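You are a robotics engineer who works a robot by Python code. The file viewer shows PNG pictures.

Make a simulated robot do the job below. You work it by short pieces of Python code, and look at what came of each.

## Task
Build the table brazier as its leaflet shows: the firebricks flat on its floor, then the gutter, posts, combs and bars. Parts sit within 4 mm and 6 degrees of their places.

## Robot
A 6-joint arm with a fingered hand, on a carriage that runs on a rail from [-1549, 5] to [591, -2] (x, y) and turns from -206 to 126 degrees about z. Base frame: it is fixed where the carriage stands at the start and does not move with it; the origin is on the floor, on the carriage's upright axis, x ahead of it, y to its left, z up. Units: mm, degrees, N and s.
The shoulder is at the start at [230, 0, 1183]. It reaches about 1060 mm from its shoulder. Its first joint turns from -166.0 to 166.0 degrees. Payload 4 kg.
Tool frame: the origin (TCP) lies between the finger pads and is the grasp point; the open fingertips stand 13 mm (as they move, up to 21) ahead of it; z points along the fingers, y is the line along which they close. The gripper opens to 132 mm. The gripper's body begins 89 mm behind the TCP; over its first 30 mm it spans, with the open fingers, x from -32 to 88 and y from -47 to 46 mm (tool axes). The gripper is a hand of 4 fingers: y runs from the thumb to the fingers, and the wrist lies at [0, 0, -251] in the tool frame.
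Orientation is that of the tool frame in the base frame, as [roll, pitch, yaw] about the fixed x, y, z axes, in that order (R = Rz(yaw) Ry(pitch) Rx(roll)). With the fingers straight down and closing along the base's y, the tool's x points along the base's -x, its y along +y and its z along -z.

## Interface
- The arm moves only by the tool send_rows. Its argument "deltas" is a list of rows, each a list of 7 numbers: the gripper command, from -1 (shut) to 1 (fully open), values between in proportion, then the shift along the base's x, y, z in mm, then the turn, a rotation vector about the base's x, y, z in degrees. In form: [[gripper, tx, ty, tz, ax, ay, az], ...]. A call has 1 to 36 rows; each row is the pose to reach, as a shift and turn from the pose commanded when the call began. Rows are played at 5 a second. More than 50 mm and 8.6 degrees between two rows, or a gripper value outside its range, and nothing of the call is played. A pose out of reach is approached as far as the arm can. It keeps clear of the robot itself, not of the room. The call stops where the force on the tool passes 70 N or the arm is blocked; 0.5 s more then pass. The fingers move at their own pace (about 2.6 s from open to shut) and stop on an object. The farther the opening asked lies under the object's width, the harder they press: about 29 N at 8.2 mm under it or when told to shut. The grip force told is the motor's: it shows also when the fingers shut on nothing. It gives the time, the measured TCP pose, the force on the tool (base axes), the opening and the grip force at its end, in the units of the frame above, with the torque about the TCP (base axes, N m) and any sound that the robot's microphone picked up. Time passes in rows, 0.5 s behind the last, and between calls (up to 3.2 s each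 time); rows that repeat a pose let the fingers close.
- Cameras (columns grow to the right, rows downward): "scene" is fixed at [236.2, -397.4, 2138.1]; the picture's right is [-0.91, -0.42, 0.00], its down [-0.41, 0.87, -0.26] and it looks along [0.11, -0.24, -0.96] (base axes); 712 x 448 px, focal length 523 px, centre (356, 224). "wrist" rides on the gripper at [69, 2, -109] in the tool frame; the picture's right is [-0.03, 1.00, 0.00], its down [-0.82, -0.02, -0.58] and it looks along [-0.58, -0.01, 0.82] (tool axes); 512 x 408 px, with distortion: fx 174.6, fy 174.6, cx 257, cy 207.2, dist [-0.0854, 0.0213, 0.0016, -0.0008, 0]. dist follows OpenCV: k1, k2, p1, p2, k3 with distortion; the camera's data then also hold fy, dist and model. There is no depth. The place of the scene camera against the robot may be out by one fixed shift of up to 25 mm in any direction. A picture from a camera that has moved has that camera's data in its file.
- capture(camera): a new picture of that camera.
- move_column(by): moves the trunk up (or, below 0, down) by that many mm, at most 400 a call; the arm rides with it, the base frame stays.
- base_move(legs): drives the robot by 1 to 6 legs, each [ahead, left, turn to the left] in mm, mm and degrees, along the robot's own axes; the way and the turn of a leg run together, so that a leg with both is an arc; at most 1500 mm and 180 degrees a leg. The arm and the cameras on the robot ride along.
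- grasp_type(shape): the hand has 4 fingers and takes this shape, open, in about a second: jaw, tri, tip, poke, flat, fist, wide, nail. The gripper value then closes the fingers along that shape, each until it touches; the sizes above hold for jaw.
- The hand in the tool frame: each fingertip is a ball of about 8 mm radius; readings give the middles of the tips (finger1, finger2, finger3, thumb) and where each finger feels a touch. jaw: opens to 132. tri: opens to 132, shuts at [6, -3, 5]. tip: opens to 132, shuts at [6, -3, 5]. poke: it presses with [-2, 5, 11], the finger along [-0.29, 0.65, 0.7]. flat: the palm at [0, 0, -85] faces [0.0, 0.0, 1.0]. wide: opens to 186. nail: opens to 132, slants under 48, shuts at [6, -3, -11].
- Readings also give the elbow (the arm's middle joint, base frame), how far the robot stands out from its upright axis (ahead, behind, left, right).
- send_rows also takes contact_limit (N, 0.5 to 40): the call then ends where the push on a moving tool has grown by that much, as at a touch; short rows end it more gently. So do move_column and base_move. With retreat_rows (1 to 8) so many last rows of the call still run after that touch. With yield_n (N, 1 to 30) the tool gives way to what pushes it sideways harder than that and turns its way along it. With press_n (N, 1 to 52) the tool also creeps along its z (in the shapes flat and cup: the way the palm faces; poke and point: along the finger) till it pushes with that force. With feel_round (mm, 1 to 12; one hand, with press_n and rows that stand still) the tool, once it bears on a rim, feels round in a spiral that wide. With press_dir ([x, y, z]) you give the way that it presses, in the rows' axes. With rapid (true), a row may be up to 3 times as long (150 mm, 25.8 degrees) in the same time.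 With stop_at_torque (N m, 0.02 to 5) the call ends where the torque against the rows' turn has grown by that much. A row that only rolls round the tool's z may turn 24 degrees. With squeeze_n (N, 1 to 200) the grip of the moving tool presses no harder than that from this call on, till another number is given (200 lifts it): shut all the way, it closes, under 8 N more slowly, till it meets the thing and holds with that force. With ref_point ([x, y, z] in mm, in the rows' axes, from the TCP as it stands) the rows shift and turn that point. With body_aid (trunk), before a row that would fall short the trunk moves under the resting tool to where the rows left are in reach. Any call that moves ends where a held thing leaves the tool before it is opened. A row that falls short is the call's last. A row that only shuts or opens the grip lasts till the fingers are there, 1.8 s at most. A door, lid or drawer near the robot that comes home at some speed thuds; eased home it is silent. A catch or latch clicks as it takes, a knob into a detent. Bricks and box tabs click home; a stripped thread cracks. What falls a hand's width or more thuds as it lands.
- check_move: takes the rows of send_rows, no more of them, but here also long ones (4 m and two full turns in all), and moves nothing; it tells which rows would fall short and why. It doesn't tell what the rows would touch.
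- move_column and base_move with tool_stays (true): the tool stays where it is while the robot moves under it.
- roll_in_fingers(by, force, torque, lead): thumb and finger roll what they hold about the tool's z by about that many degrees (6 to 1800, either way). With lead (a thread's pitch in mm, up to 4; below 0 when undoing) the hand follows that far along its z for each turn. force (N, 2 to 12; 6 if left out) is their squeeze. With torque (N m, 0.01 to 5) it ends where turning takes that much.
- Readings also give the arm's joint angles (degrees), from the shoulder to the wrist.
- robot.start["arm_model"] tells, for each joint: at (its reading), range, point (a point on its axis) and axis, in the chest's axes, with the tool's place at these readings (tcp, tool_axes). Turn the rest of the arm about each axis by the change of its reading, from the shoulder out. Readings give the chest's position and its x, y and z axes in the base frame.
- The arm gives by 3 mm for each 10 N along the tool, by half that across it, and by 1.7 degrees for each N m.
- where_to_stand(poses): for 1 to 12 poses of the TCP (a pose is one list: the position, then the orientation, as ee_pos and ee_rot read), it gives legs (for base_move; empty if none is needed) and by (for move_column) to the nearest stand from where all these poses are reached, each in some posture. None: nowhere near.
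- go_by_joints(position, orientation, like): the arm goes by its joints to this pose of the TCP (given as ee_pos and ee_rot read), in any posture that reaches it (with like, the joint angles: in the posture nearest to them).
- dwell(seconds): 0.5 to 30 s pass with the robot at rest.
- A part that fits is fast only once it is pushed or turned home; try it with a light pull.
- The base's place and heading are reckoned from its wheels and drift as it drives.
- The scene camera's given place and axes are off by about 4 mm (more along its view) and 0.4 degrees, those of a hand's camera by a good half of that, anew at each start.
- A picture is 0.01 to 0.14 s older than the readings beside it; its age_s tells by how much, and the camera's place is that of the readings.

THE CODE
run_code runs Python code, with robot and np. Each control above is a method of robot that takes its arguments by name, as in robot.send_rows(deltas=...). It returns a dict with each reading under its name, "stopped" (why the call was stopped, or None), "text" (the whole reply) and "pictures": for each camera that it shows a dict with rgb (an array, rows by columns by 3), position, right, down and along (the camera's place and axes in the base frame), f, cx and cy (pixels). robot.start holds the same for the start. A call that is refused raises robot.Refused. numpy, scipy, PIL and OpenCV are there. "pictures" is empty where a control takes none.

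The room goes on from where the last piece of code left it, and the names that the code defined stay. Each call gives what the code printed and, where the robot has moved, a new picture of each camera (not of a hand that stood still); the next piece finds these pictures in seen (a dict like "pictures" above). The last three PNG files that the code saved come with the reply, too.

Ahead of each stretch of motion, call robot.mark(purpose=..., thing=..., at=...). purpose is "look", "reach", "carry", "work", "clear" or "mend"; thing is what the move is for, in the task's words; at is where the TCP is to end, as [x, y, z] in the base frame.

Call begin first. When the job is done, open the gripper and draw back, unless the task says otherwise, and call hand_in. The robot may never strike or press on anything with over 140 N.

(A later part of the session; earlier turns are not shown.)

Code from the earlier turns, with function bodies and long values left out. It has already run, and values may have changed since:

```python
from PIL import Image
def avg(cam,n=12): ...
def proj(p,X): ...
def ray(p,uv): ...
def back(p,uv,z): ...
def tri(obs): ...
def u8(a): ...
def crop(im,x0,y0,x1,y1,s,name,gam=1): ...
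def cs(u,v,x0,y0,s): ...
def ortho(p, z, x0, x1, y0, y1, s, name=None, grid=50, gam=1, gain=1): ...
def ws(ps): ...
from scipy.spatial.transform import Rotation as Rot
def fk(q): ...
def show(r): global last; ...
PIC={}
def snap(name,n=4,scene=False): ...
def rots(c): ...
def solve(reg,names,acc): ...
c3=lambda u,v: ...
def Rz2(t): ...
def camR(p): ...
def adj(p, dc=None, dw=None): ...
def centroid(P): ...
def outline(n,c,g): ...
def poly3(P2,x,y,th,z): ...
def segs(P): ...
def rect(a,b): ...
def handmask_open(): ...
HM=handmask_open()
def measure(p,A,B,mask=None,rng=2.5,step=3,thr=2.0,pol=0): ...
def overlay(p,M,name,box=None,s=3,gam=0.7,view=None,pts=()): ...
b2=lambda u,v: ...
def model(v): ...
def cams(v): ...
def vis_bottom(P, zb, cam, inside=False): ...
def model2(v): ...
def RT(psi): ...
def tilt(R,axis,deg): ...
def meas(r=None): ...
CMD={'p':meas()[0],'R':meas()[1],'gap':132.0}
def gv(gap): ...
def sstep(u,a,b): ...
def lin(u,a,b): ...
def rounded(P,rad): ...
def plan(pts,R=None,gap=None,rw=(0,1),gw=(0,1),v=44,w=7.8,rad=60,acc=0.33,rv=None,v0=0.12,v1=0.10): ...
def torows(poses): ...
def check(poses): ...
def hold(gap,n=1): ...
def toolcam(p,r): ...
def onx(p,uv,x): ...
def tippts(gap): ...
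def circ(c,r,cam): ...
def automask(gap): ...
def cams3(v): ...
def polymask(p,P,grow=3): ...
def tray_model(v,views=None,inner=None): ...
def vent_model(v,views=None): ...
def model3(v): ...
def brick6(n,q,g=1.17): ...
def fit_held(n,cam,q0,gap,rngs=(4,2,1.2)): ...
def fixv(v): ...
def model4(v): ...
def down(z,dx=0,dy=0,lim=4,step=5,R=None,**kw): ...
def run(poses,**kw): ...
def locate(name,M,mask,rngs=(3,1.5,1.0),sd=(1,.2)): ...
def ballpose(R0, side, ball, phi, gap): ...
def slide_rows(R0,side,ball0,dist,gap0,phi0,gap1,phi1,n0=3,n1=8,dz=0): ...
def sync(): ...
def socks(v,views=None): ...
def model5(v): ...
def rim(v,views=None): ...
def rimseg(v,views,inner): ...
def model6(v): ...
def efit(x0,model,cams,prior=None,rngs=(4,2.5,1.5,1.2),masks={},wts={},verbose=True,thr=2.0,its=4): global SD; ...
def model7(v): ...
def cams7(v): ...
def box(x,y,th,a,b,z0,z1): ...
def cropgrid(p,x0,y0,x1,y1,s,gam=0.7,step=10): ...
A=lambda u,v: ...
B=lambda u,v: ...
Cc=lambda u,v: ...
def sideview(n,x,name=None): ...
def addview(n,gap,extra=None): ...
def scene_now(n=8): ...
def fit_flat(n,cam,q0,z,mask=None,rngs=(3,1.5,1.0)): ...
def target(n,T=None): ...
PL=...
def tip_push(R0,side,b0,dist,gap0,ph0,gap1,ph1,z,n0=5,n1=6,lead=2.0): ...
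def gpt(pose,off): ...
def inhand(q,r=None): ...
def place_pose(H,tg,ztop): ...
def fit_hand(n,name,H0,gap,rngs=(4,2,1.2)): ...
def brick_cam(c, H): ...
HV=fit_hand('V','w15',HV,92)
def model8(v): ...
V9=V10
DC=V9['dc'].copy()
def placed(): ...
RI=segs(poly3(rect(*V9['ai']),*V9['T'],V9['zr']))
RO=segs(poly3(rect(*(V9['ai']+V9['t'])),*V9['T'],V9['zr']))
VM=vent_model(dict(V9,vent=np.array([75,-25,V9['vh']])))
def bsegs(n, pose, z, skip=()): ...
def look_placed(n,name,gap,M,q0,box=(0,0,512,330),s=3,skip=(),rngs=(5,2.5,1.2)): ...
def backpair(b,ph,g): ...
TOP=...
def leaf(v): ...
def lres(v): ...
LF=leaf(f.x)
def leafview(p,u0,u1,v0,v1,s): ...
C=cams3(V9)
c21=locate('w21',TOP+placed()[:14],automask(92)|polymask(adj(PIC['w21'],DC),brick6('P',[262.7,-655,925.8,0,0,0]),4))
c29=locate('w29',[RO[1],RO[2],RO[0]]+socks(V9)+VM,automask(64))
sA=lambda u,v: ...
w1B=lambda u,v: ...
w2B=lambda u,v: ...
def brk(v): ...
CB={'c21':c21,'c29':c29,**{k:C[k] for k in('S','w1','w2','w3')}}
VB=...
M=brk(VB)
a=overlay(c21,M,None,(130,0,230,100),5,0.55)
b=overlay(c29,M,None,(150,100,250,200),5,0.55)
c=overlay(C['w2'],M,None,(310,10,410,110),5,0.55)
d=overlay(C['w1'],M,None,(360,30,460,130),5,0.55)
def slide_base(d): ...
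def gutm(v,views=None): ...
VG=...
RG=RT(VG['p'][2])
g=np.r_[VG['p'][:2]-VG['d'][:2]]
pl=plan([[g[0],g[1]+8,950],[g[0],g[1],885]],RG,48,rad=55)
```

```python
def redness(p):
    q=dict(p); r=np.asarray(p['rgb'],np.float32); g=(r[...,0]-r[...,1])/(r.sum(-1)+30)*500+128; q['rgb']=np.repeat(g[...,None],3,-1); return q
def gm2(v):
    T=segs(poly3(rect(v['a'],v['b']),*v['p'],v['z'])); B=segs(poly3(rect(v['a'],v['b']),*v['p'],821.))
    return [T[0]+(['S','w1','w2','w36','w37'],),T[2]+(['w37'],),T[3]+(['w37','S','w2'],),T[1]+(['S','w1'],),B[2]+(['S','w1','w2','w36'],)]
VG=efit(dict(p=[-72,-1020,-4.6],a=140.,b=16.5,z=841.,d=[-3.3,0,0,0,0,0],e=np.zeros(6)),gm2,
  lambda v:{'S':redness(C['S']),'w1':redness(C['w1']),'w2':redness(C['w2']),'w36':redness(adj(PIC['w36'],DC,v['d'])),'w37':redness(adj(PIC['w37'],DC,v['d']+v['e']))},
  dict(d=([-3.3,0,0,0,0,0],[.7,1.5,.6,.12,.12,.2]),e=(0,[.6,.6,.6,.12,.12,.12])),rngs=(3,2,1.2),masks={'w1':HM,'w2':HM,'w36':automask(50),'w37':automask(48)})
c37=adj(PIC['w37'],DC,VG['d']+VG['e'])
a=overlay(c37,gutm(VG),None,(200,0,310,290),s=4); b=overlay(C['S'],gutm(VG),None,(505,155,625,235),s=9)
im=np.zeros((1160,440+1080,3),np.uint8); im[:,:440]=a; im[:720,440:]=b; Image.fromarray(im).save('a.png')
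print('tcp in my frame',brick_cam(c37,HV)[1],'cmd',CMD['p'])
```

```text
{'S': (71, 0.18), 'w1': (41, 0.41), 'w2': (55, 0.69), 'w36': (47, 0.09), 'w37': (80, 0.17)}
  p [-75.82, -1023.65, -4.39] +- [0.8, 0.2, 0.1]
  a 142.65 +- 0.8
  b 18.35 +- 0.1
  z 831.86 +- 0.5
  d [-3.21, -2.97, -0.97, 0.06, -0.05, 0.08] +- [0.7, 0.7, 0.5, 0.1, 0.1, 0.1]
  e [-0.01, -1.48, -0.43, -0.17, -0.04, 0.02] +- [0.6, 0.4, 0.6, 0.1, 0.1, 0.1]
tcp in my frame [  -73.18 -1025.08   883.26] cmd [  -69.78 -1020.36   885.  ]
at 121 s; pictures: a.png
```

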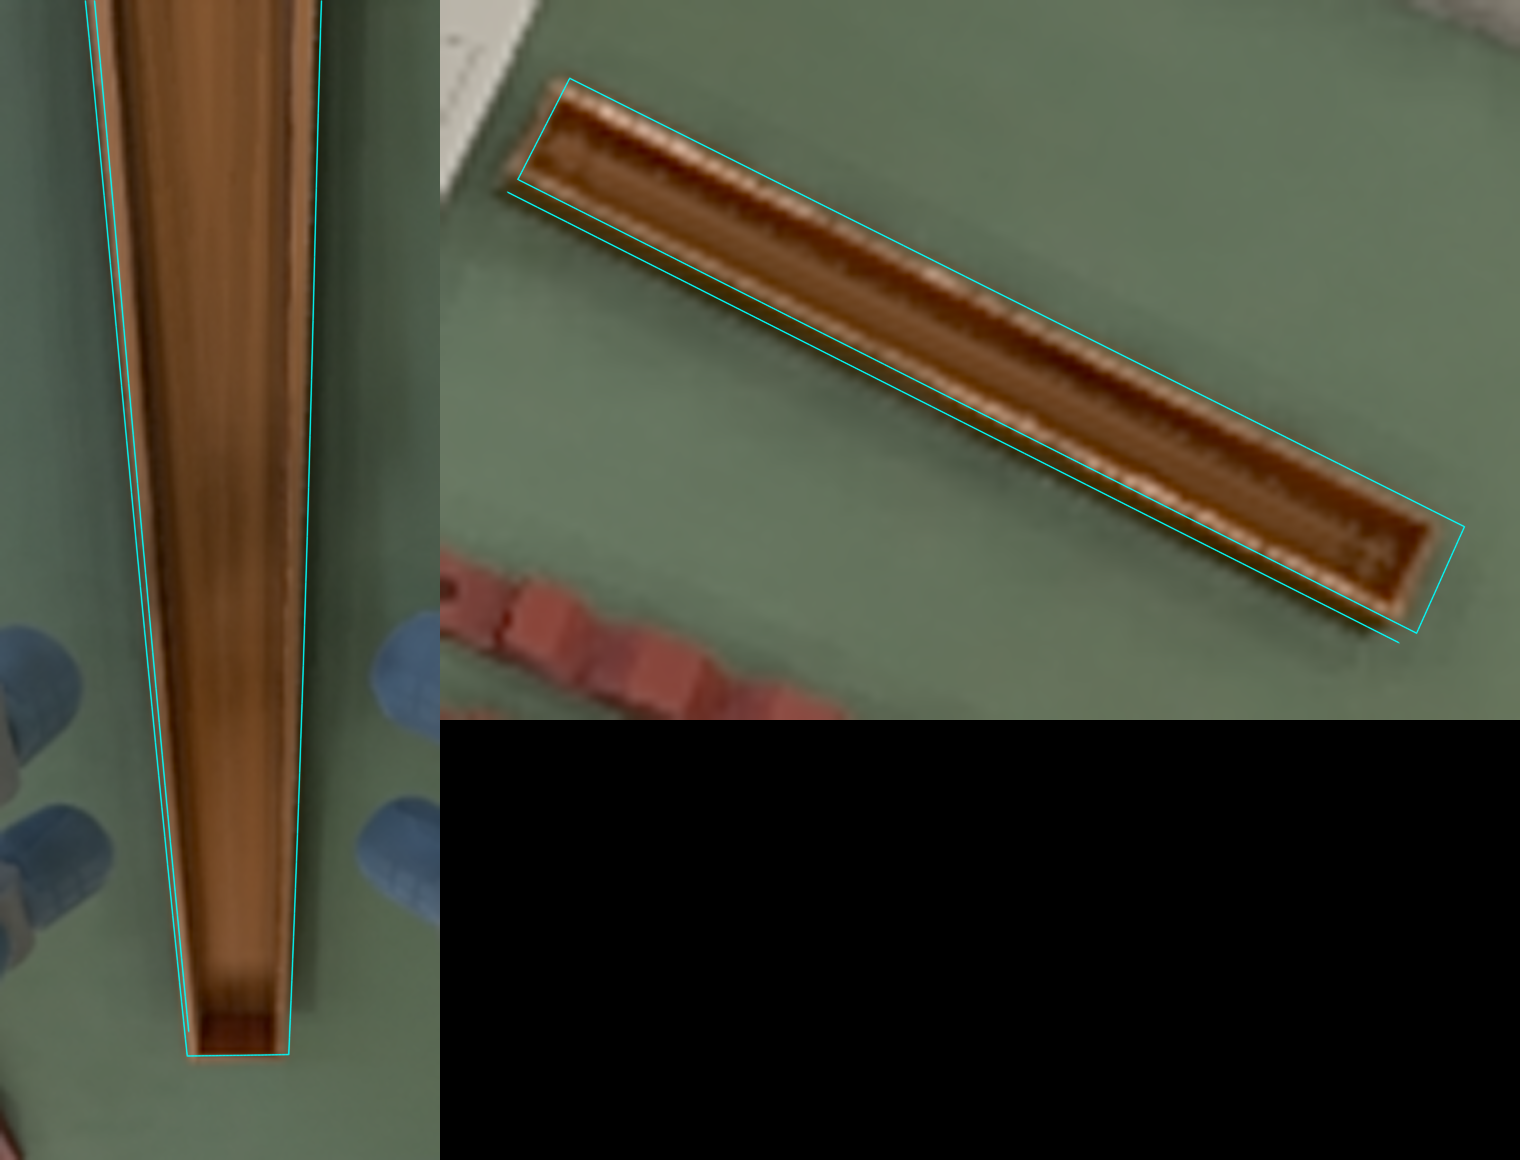

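```python
c37=adj(PIC['w37'],DC)
g37=np.asarray(PIC['w37']['rgb'])
print([ (v,g37[v,258].round().tolist()) for v in range(250,270)])
for z in(839,842,845):
    L_=back(c37,np.array([[221.3,10],[246.8,264.5]]),z); R_=back(c37,np.array([[279.3,10],[271.5,264.5]]),z); print(z,L_,R_,np.linalg.norm(L_-R_,axis=1))
for v in(10,120):
    print(v,[(u,g37[v,u].round().astype(int).tolist()) for u in list(range(218+v//11,230+v//11))+list(range(272-v//40,284-v//40))])
for z in(839,842):
    print(z,[back(C['S'],cs(u-440,v,505,155,9),z) for u,v in((505,172),(556,76),(1443,525),(1403,618))])
```

```text
[(250, [38.0, 15.0, 2.0]), (251, [38.0, 15.0, 3.0]), (252, [36.0, 13.0, 4.0]), (253, [32.0, 9.0, 1.0]), (254, [31.0, 7.0, 0.0]), (255, [33.0, 8.0, 1.0]), (256, [36.0, 9.0, 2.0]), (257, [36.0, 8.0, 1.0]), (258, [37.0, 9.0, 1.0]), (259, [38.0, 10.0, 1.0]), (260, [40.0, 10.0, 2.0]), (261, [42.0, 12.0, 2.0]), (262, [42.0, 10.0, 0.0]), (263, [56.0, 24.0, 8.0]), (264, [86.0, 62.0, 42.0]), (265, [79.0, 70.0, 50.0]), (266, [65.0, 71.0, 52.0]), (267, [60.0, 74.0, 55.0]), (268, [61.0, 76.0, 57.0]), (269, [62.0, 77.0, 58.0])]
839 [[   39.37 -1009.65   839.  ]
 [ -208.77  -990.99   839.  ]] [[   35.59 -1045.     839.  ]
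 [ -212.17 -1025.53   839.  ]] [35.55 34.71]
842 [[   38.51 -1010.01   842.  ]
 [ -204.67  -991.72   842.  ]] [[   34.8  -1044.66   842.  ]
 [ -208.01 -1025.58   842.  ]] [34.84 34.02]
845 [[   37.65 -1010.38   845.  ]
 [ -200.58  -992.46   845.  ]] [[   34.01 -1044.32   845.  ]
 [ -203.85 -1025.63   845.  ]] [34.13 33.32]
10 [(218, [34, 44, 35]), (219, [33, 42, 34]), (220, [32, 40, 31]), (221, [33, 37, 27]), (222, [48, 40, 27]), (223, [87, 63, 45]), (224, [115, 78, 54]), (225, [120, 75, 48]), (226, [118, 73, 46]), (227, [108, 69, 45]), (228, [63, 34, 17]), (229, [32, 12, 1]), (272, [60, 32, 16]), (273, [93, 58, 36]), (274, [109, 66, 38]), (275, [111, 65, 34]), (276, [111, 66, 36]), (277, [104, 68, 43]), (278, [56, 34, 17]), (279, [21, 14, 3]), (280, [15, 16, 8]), (281, [16, 20, 11]), (282, [20, 24, 14]), (283, [22, 26, 17])]
120 [(228, [37, 48, 38]), (229, [34, 44, 35]), (230, [33, 42, 33]), (231, [35, 40, 31]), (232, [43, 39, 26]), (233, [69, 51, 34]), (234, [89, 59, 37]), (235, [91, 58, 35]), (236, [80, 51, 31]), (237, [45, 23, 9]), (238, [28, 11, 1]), (239, [30, 14, 4]), (269, [45, 23, 8]), (270, [47, 23, 8]), (271, [57, 30, 13]), (272, [74, 43, 24]), (273, [76, 44, 22]), (274, [74, 45, 24]), (275, [59, 39, 22]), (276, [31, 22, 11]), (277, [15, 15, 6]), (278, [14, 18, 10]), (279, [16, 21, 12]), (280, [20, 25, 16])]
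839 [array([   72.84, -1013.43,   839.  ]), array([   69.72, -1048.21,   839.  ]), array([ -211.34, -1025.41,   839.  ]), array([-209.38, -993.83,  839.  ])]
842 [array([   73.23, -1012.02,   842.  ]), array([   70.12, -1046.73,   842.  ]), array([ -210.3 , -1023.98,   842.  ]), array([-208.34, -992.46,  842.  ])]
at 121 s; pictures: none, as the robot has not moved
```

```python
import inspect
p=PIC['w37']; crop(p['rgb'],0,0,512,408,2,'a.png',0.75)
s=scene_now(); crop(s['rgb'],0,0,712,448,2,'b.png',0.8)
```

```text
at 121 s; pictures: a.png, b.png
```

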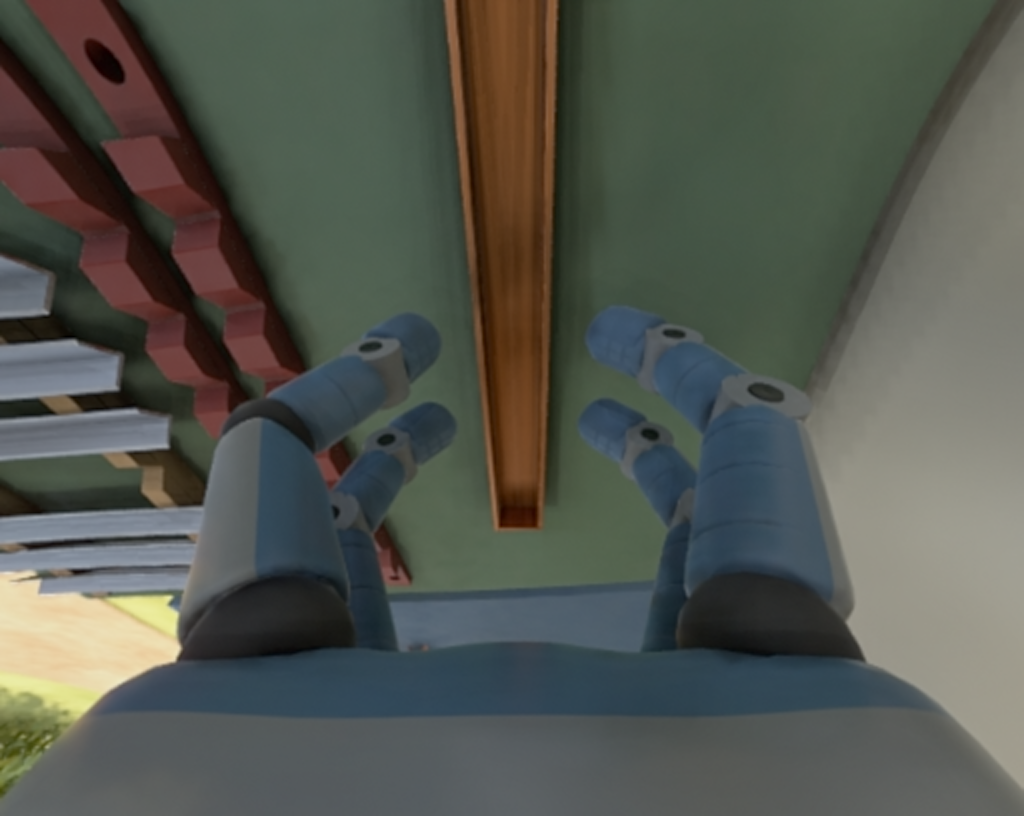

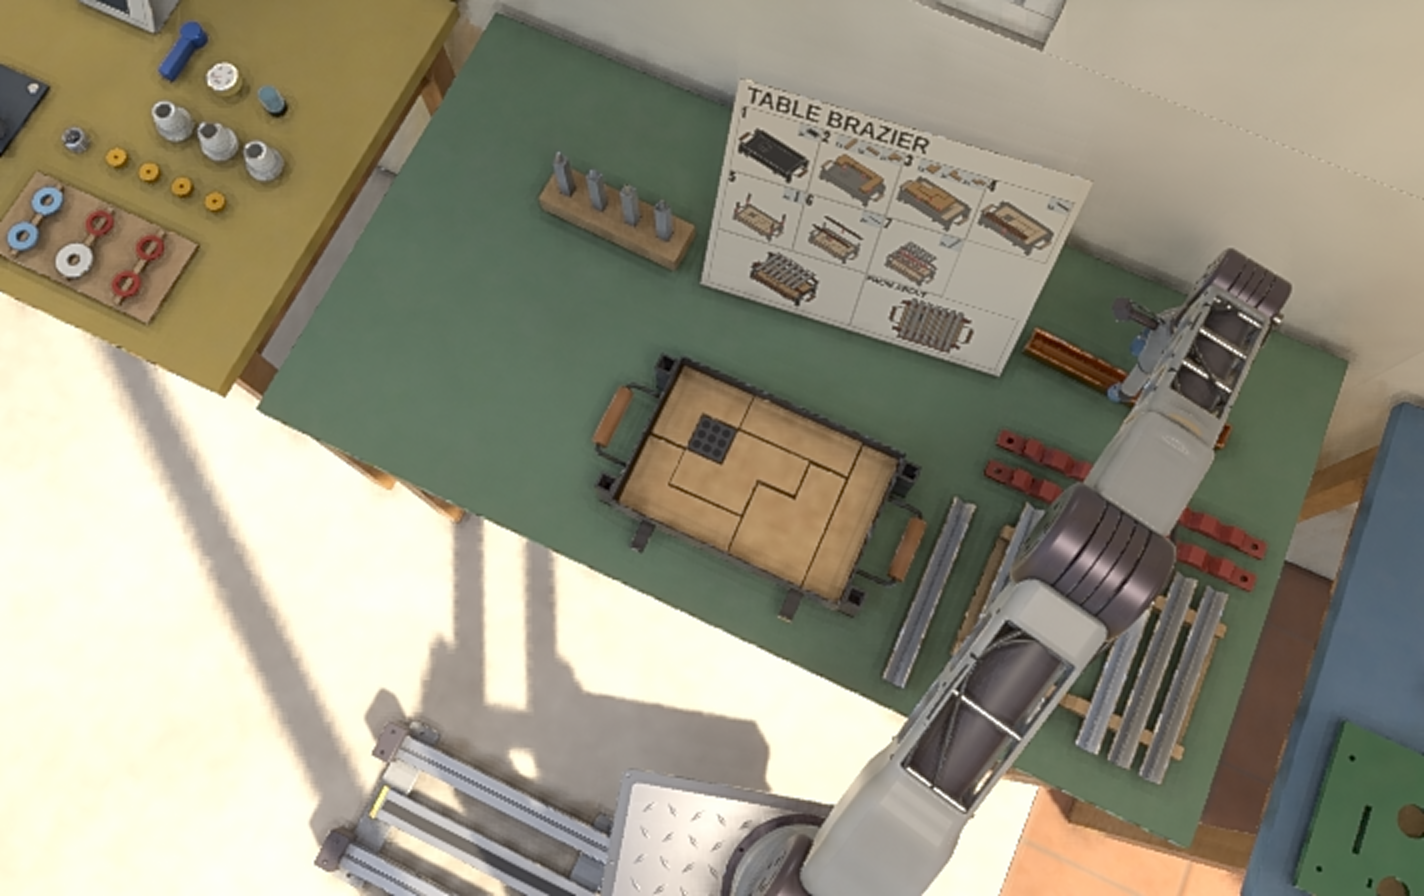

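```python
print(LF)
ims=[]
for n in ['w2','w6','w21','w24']:
    p=adj(PIC[n],DC)
    ims.append(leafview(p,0,420,0,300,1.8))
Image.fromarray(np.vstack([np.hstack(ims[:2]),np.hstack(ims[2:])])).save('a.png')
# many-frame average of the scene camera
s=scene_now(24)
Image.fromarray(leafview(s,0,420,0,300,3.4)).save('b.png')
```

```text
(array([ 505.31, -923.3 ,  824.84]), array([-418.53,  -46.04,    0.  ]), array([  16.98, -154.36,  252.  ]))
code68:16: RuntimeWarning: divide by zero encountered in divide
  return u8(255*(np.clip(im/np.percentile(im,90)*0.9,0,1))**0.8)
code68:16: RuntimeWarning: invalid value encountered in divide
  return u8(255*(np.clip(im/np.percentile(im,90)*0.9,0,1))**0.8)
code2:38: RuntimeWarning: invalid value encountered in cast
  def u8(a): return np.clip(a,0,255).astype(np.uint8)
at 121 s; pictures: a.png, b.png
```

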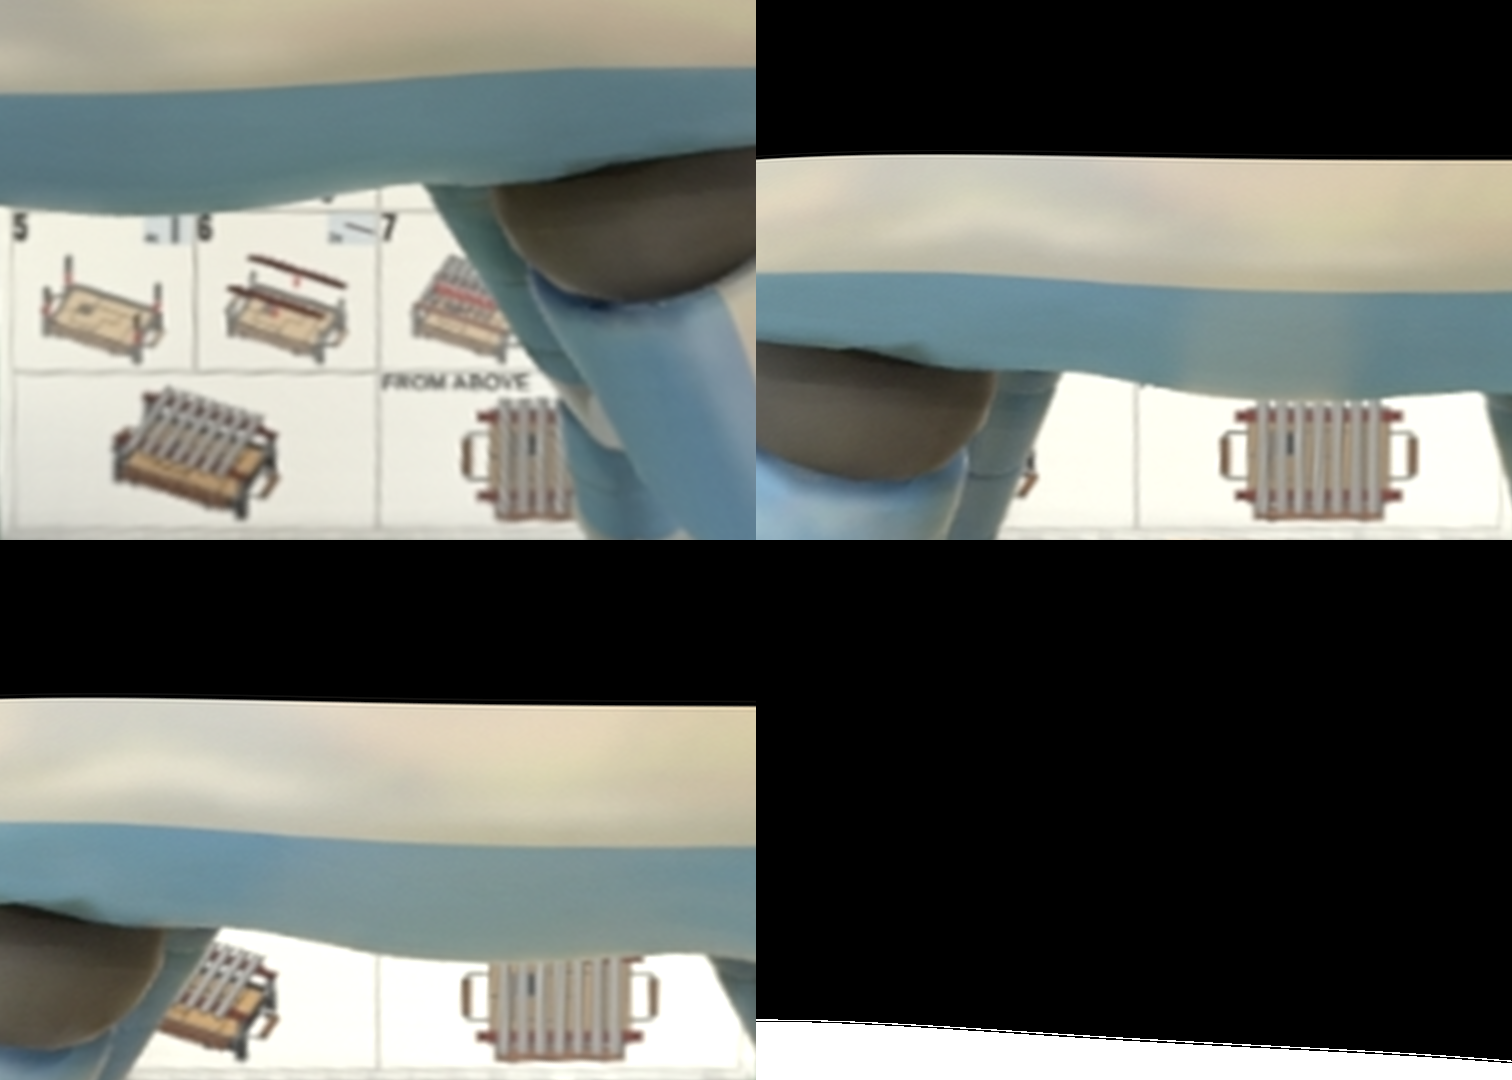

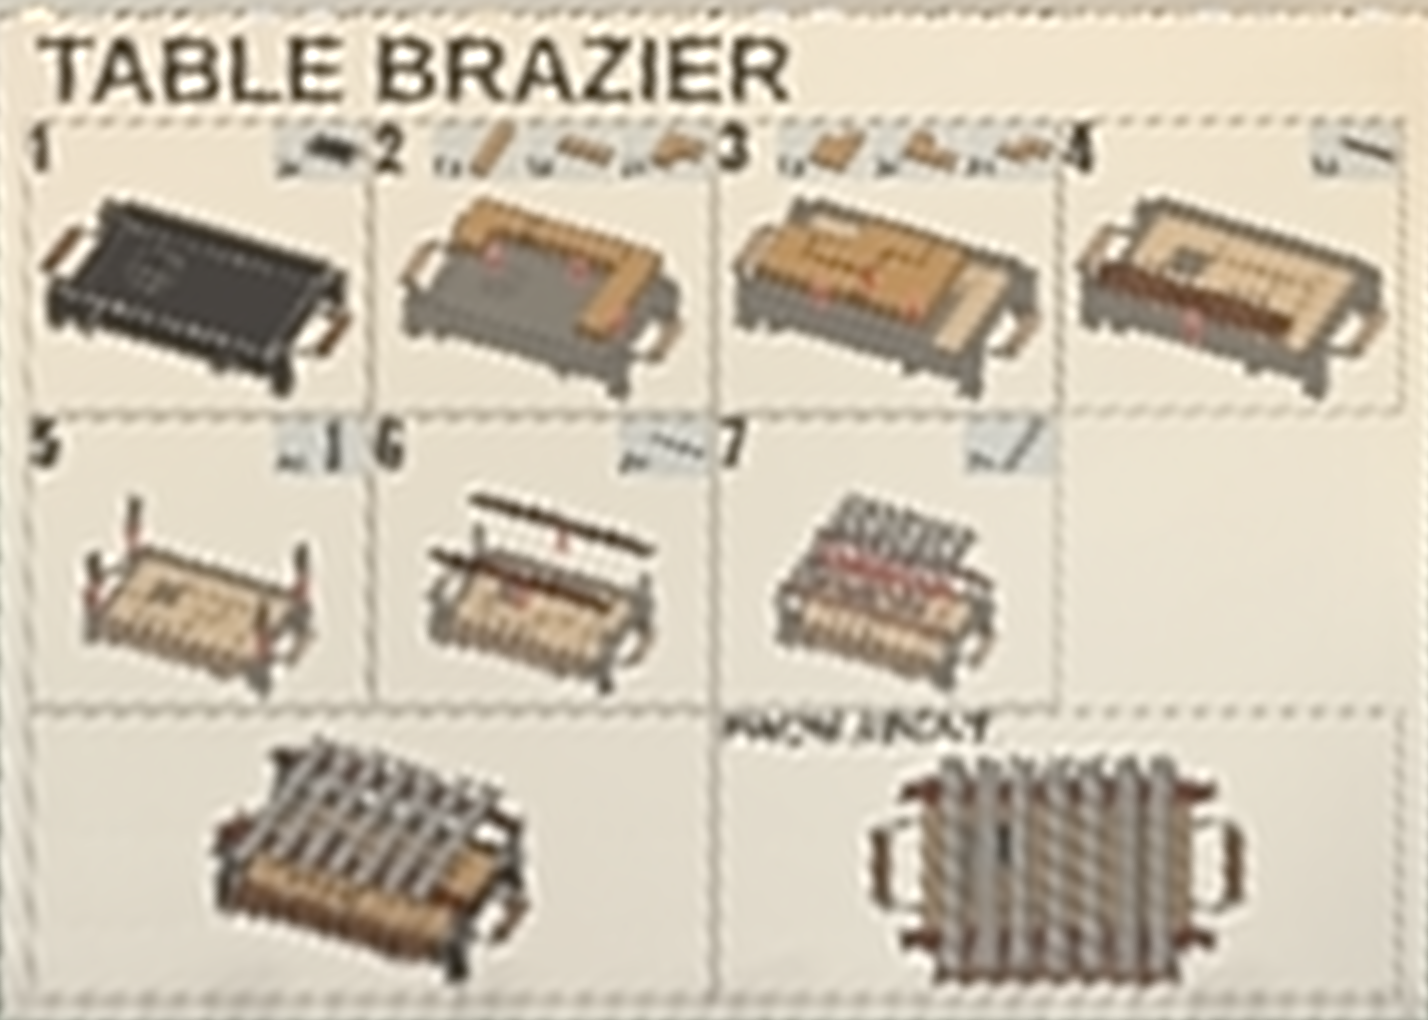

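```python
G0=np.array([-66.9,-1019.4,842.3])
robot.mark(purpose='reach',thing='gutter',at=G0.tolist())
r=run(plan([[-67.2,-1019.5,862],G0],R=RT(-4.35),v=20,rad=15))
r=run(hold(24,2),squeeze_n=22)
print(r['text'])
```

```text
time: 122.6 | ee_pos: [-68.6, -1019.3, 841.7] | ee_rot: [-179.8, 0.4, -4.4] | wrist_force: [0.8, -0.3, 0.6] | wrist_torque: [0.02, 0.01, 0.0] | finger_gap: 49.2 | grip_force: 0.0 | joint angles: [26.3, 66.1, 0.0, 49.3, -0.4, 64.7, -6.6] | joints allow a turn about the tool's z of: [180.0, -160.0] | robot x, y, heading: [5.7, -1.2, -75.0]
   cmd [  -66.9 -1019.4   842.3] off [-1.7  0.1 -0.6] tips [[18.3, 32.0, 5.5], [-18.3, 31.9, 4.3], [-18.5, -32.0, 6.0], [18.5, -32.9, 5.1]]
time: 124.6 | ee_pos: [-66.6, -1018.8, 842.3] | ee_rot: [-179.8, 0.4, -4.4] | wrist_force: [0.3, 0.3, 0.2] | mean force: [-0.13, 0.22, 0.11] | wrist_torque: [0.0, -0.01, -0.02] | finger_gap: 29.6 | grip_force: 20.4 | touch: [[18.1, 16.4, 4.3], [-17.8, 15.3, 4.8], [-18.4, -16.8, 5.1], [18.4, -17.0, 3.8]] | joint angles: [26.2, 65.9, 0.0, 49.7, -0.4, 64.6, -6.6] | joints allow a turn about the tool's z of: [180.0, -160.0] | robot x, y, heading: [5.7, -1.2, -75.0]
   cmd [  -66.9 -1019.4   842.3] off [0.3 0.6 0. ] tips [[17.9, 21.6, 4.7], [-18.3, 21.2, 4.2], [-18.7, -21.3, 5.2], [18.7, -21.6, 3.3]]
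time: 124.6
ee_pos: [-66.6, -1018.8, 842.3]
ee_rot: [-179.8, 0.4, -4.4]
wrist_force: [0.3, 0.3, 0.2]
mean force: [-0.13, 0.22, 0.11]
wrist_torque: [0.0, -0.01, -0.02]
finger_gap: 29.6
grip_force: 20.4
shape: jaw
fingertips: [[17.9, 21.6, 4.7], [-18.3, 21.2, 4.2], [-18.7, -21.3, 5.2], [18.7, -21.6, 3.3]]
touch: [[18.1, 16.4, 4.3], [-17.8, 15.3, 4.8], [-18.4, -16.8, 5.1], [18.4, -17.0, 3.8]]
joint angles: [26.2, 65.9, 0.0, 49.7, -0.4, 64.6, -6.6]
elbow: [3.5, -672.7, 1219.3]
joints allow a turn about the tool's z of: [180.0, -160.0]
trunk travel left (down, up): [-399.0, 229.0]
robot x, y, heading: [5.7, -1.2, -75.0]
stands out: [1031.0, 595.0, 819.0, 1759.0]
chest position: [81.5, -276.0, 1083.8]
chest axes: [[0.2594, -0.9658, 0.0], [0.9658, 0.2594, 0.0], [0.0, 0.0, 1.0]]
at 125 s; pictures: scene, wrist
```

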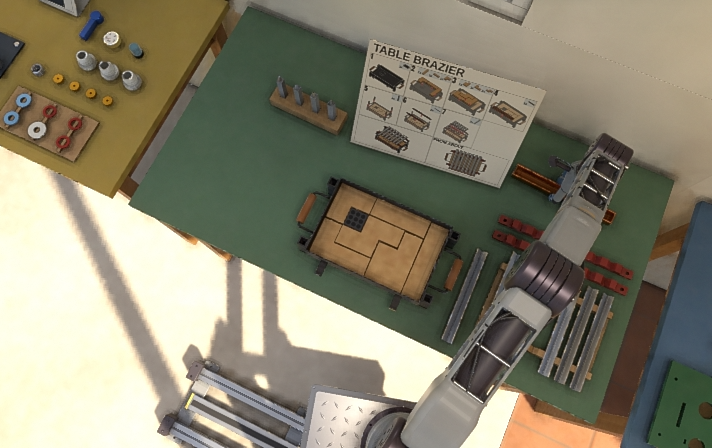

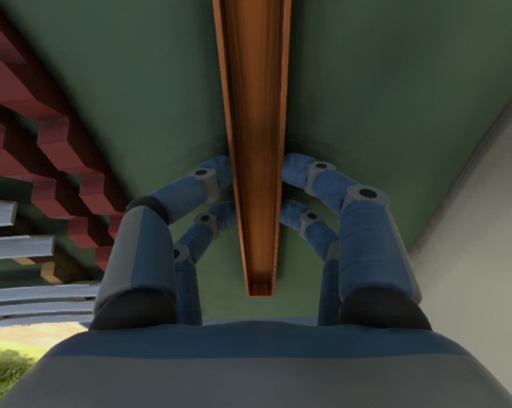

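```python
snap('w38',4,True); G38=meas()
robot.mark(purpose='carry',thing='gutter',at=[321.5,-568.3,910])
ps=plan([[-69,-1015,900],[-55,-880,955],[240,-590,955],[321.5,-567.8,938]],R=RT(-0.15),v=42,rad=80,rw=(0.1,0.8))
check(ps)
r=run(ps+[ps[-1]]*0)
```

```text
20 rows: every row is in reach
fingertips at the last pose, as now bent (base frame): [[340.0, -589.0, 933.0], [304.0, -589.0, 933.0], [304.0, -546.0, 933.0], [341.0, -546.0, 934.0]]
time: 129.1 | ee_pos: [320.9, -567.4, 938.0] | ee_rot: [-179.7, 0.5, -0.3] | wrist_force: [-0.1, 0.5, -1.8] | wrist_torque: [0.0, -0.04, -0.03] | finger_gap: 29.6 | grip_force: 20.3 | touch: [[17.8, 16.9, 5.1], [-17.9, 16.2, 5.0], [-18.0, -17.1, 5.4], [19.5, -16.1, 4.6]] | joint angles: [-24.2, 14.3, 0.0, 132.9, -0.3, 33.3, 39.8] | joints allow a turn about the tool's z of: [130.0, -210.0] | robot x, y, heading: [5.7, -1.1, -75.0]
   cmd [ 321.5 -567.8  938. ] off [-0.6  0.4  0. ] tips [[17.9, 21.6, 4.7], [-18.3, 21.2, 4.2], [-18.6, -20.7, 4.8], [18.6, -21.5, 3.9]]
at 129 s; pictures: scene, wrist
```

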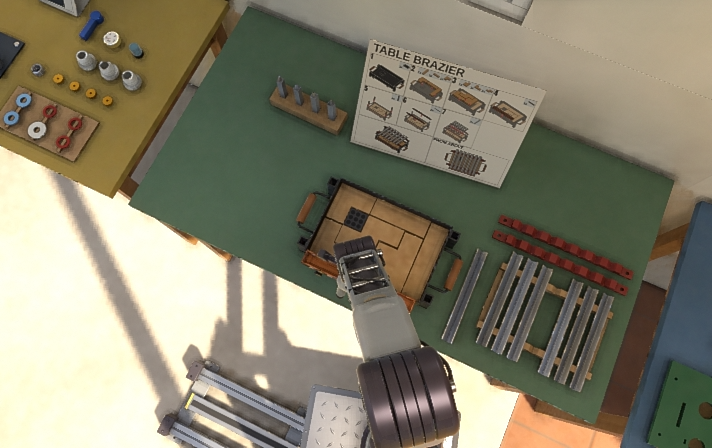

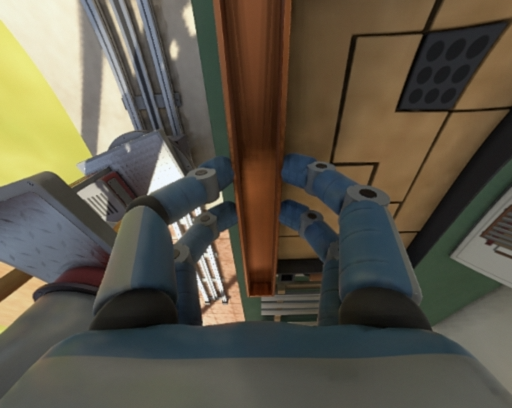

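```python
snap('w39',6,True)
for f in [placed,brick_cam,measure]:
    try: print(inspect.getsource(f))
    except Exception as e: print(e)
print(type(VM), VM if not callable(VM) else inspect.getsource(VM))
print(PL); print(TOP,RI,RO)
p=adj(PIC['w39'],DC,[-3.3,0.7,0,0,0,0])
M=placed()+socks(V9)
overlay(p,M,'a.png',s=3)
crop(PIC['w39_s']['rgb'],280,160,480,340,6,'b.png',0.7)
```

```text
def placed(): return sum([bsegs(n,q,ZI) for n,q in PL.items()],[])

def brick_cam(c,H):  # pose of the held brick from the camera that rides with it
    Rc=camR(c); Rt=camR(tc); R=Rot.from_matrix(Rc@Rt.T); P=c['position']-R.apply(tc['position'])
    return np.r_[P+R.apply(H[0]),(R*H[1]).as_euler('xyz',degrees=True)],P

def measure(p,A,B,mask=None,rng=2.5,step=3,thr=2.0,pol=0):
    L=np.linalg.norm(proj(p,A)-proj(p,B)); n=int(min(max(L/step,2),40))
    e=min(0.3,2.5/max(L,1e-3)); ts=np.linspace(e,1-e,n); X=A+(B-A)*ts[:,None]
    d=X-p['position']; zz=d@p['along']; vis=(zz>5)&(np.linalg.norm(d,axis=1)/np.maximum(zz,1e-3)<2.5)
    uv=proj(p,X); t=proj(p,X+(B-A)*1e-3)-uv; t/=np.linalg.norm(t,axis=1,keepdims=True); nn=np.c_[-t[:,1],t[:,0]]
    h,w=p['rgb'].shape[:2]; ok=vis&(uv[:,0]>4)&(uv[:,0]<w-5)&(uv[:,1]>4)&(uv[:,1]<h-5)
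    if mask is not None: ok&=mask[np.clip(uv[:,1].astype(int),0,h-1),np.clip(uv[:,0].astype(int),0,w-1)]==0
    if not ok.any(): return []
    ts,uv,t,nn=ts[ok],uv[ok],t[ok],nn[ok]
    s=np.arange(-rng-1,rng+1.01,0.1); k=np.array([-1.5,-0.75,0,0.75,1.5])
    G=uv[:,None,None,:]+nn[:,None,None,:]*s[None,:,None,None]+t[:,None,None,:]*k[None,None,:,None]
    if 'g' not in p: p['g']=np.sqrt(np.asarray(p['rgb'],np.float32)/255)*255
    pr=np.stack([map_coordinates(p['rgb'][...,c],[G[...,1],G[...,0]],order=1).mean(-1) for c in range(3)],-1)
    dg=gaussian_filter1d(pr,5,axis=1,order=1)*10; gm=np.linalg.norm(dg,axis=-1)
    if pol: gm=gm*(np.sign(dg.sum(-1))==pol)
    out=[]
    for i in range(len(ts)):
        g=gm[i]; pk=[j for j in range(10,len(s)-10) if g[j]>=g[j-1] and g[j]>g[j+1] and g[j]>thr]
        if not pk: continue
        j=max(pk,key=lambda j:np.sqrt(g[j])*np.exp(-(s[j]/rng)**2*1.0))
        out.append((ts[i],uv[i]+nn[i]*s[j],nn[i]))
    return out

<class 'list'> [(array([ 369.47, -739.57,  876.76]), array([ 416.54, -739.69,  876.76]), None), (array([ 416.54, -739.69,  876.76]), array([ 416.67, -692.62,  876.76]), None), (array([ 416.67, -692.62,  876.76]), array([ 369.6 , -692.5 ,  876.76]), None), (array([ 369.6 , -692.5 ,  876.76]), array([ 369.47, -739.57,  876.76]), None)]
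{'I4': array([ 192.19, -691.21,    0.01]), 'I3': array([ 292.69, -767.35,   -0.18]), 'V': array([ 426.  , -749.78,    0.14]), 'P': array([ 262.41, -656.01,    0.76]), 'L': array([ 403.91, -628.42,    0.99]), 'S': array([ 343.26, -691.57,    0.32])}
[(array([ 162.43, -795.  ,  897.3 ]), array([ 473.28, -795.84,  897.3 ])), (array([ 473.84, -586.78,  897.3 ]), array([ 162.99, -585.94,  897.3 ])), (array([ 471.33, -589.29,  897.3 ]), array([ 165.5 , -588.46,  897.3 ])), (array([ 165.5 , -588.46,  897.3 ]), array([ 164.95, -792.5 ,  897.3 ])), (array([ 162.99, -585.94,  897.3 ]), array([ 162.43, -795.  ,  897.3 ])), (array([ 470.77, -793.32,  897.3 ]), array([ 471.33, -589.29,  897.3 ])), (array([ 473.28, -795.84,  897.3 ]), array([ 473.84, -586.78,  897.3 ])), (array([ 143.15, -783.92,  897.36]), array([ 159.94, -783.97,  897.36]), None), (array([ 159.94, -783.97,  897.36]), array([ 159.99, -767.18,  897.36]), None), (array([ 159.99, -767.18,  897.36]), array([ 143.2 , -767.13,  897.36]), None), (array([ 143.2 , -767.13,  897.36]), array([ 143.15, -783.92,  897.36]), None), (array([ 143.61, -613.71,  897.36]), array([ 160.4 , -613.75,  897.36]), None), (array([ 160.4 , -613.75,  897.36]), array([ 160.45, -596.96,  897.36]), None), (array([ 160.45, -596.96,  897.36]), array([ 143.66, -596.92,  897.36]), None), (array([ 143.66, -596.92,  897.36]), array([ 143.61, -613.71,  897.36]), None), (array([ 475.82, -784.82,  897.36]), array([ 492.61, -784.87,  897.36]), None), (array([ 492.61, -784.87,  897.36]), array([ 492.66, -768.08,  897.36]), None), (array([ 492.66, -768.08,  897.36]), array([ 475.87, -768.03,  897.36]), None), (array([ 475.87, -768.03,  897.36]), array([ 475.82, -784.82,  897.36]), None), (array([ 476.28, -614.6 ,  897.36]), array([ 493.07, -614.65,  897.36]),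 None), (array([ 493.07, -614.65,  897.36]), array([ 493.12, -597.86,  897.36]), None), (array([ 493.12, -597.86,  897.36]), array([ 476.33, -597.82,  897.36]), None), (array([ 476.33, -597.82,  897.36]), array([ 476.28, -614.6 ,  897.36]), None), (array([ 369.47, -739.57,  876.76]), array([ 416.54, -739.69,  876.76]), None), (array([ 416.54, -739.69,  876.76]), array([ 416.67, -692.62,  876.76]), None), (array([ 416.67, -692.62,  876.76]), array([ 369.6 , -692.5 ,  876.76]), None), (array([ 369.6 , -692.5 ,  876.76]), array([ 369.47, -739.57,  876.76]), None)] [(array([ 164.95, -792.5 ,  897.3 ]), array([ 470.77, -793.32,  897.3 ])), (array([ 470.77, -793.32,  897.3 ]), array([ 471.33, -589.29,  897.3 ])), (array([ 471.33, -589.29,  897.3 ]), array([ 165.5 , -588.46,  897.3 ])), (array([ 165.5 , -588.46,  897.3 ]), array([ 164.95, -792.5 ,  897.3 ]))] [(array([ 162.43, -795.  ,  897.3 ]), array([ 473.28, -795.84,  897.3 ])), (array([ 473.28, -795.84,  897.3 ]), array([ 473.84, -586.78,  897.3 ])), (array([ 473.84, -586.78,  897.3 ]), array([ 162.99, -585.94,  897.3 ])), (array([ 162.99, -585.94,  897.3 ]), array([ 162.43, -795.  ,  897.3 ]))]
at 129 s; pictures: a.png, b.png
```

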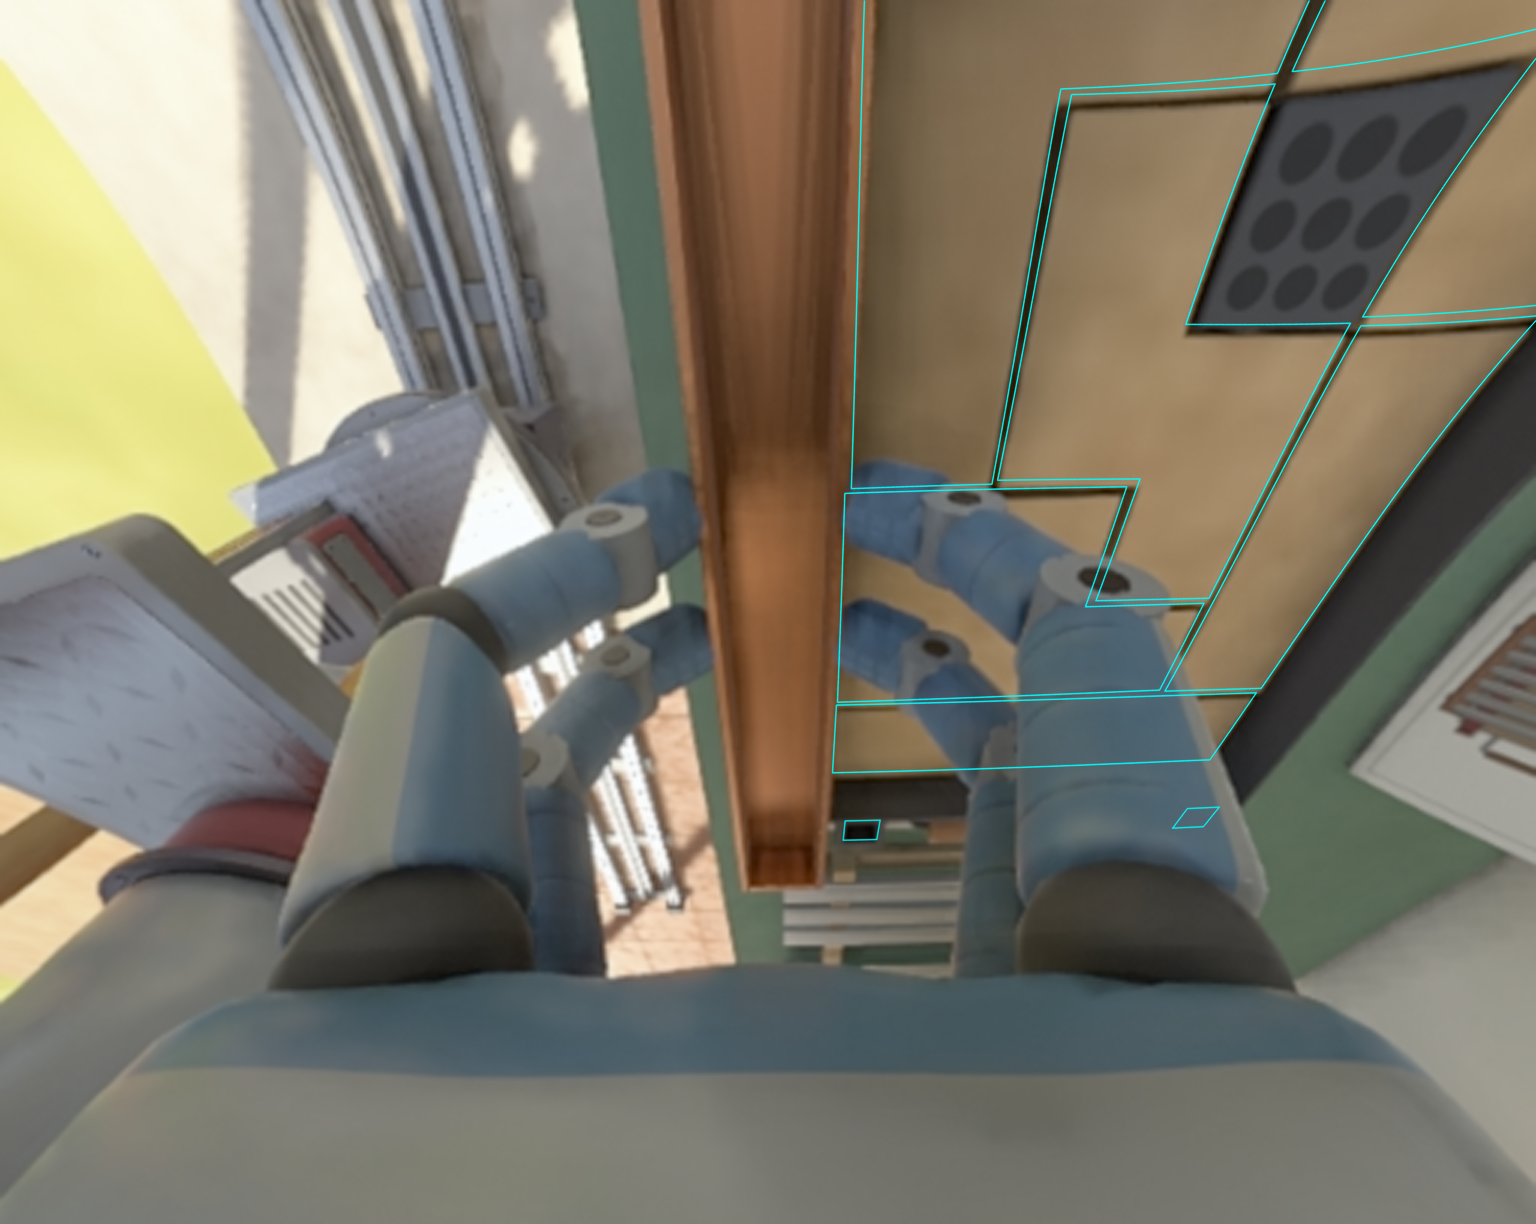

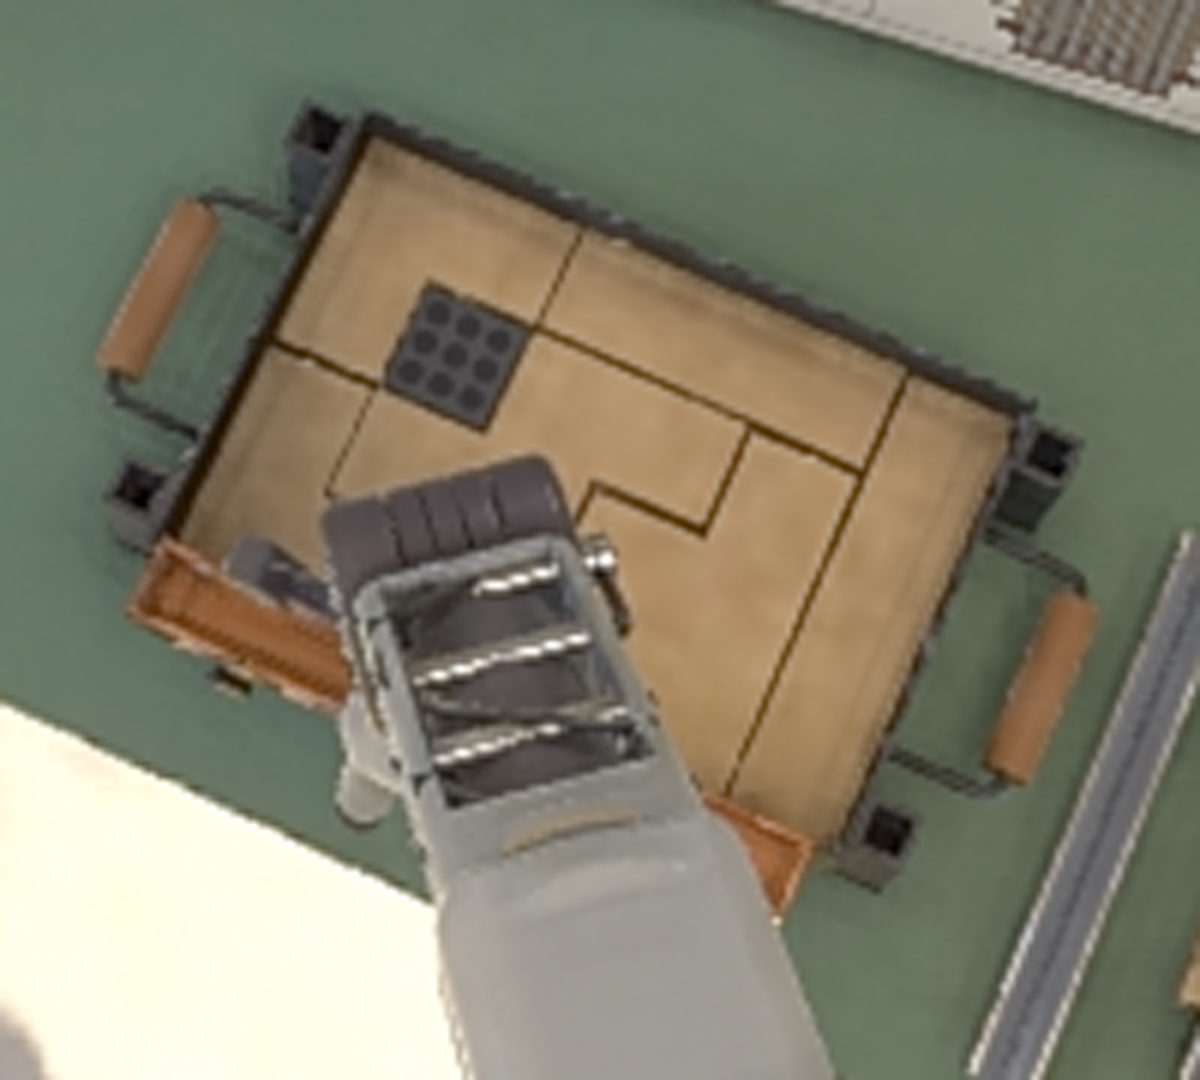

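```python
mask=automask(29.6); 
gm=polymask(adj(PIC['w39'],DC),poly3(rect(150,19),321,-567.5,0,937),3); mask=mask|gm
mask[:,:286]=1
c39=locate('w39',placed()+socks(V9)+VM,mask,rngs=(2,1.5,1.0),sd=(1.5,.25))
print('TCP by cam',brick_cam(c39,(np.zeros(3),Rot.identity())))
overlay(c39,placed()+socks(V9)+VM+RO,'a.png',s=3)
# gutter in hand
im,raw=ortho(c39,937,160,420,-600,-535,5,'b.png',grid=10,gam=0.7)
```

```text
{'c': (427, 0.24)}
  d [-0.34, -0.81, -0.58, 0.23, 0.02, 0.01] +- [0.4, 0.2, 0.3, 0.1, 0.1, 0.1]
TCP by cam (array([ 319.49, -568.67,  937.93, -179.43,    0.52,   -0.47]), array([ 319.49, -568.67,  937.93]))
at 129 s; pictures: a.png, b.png
```

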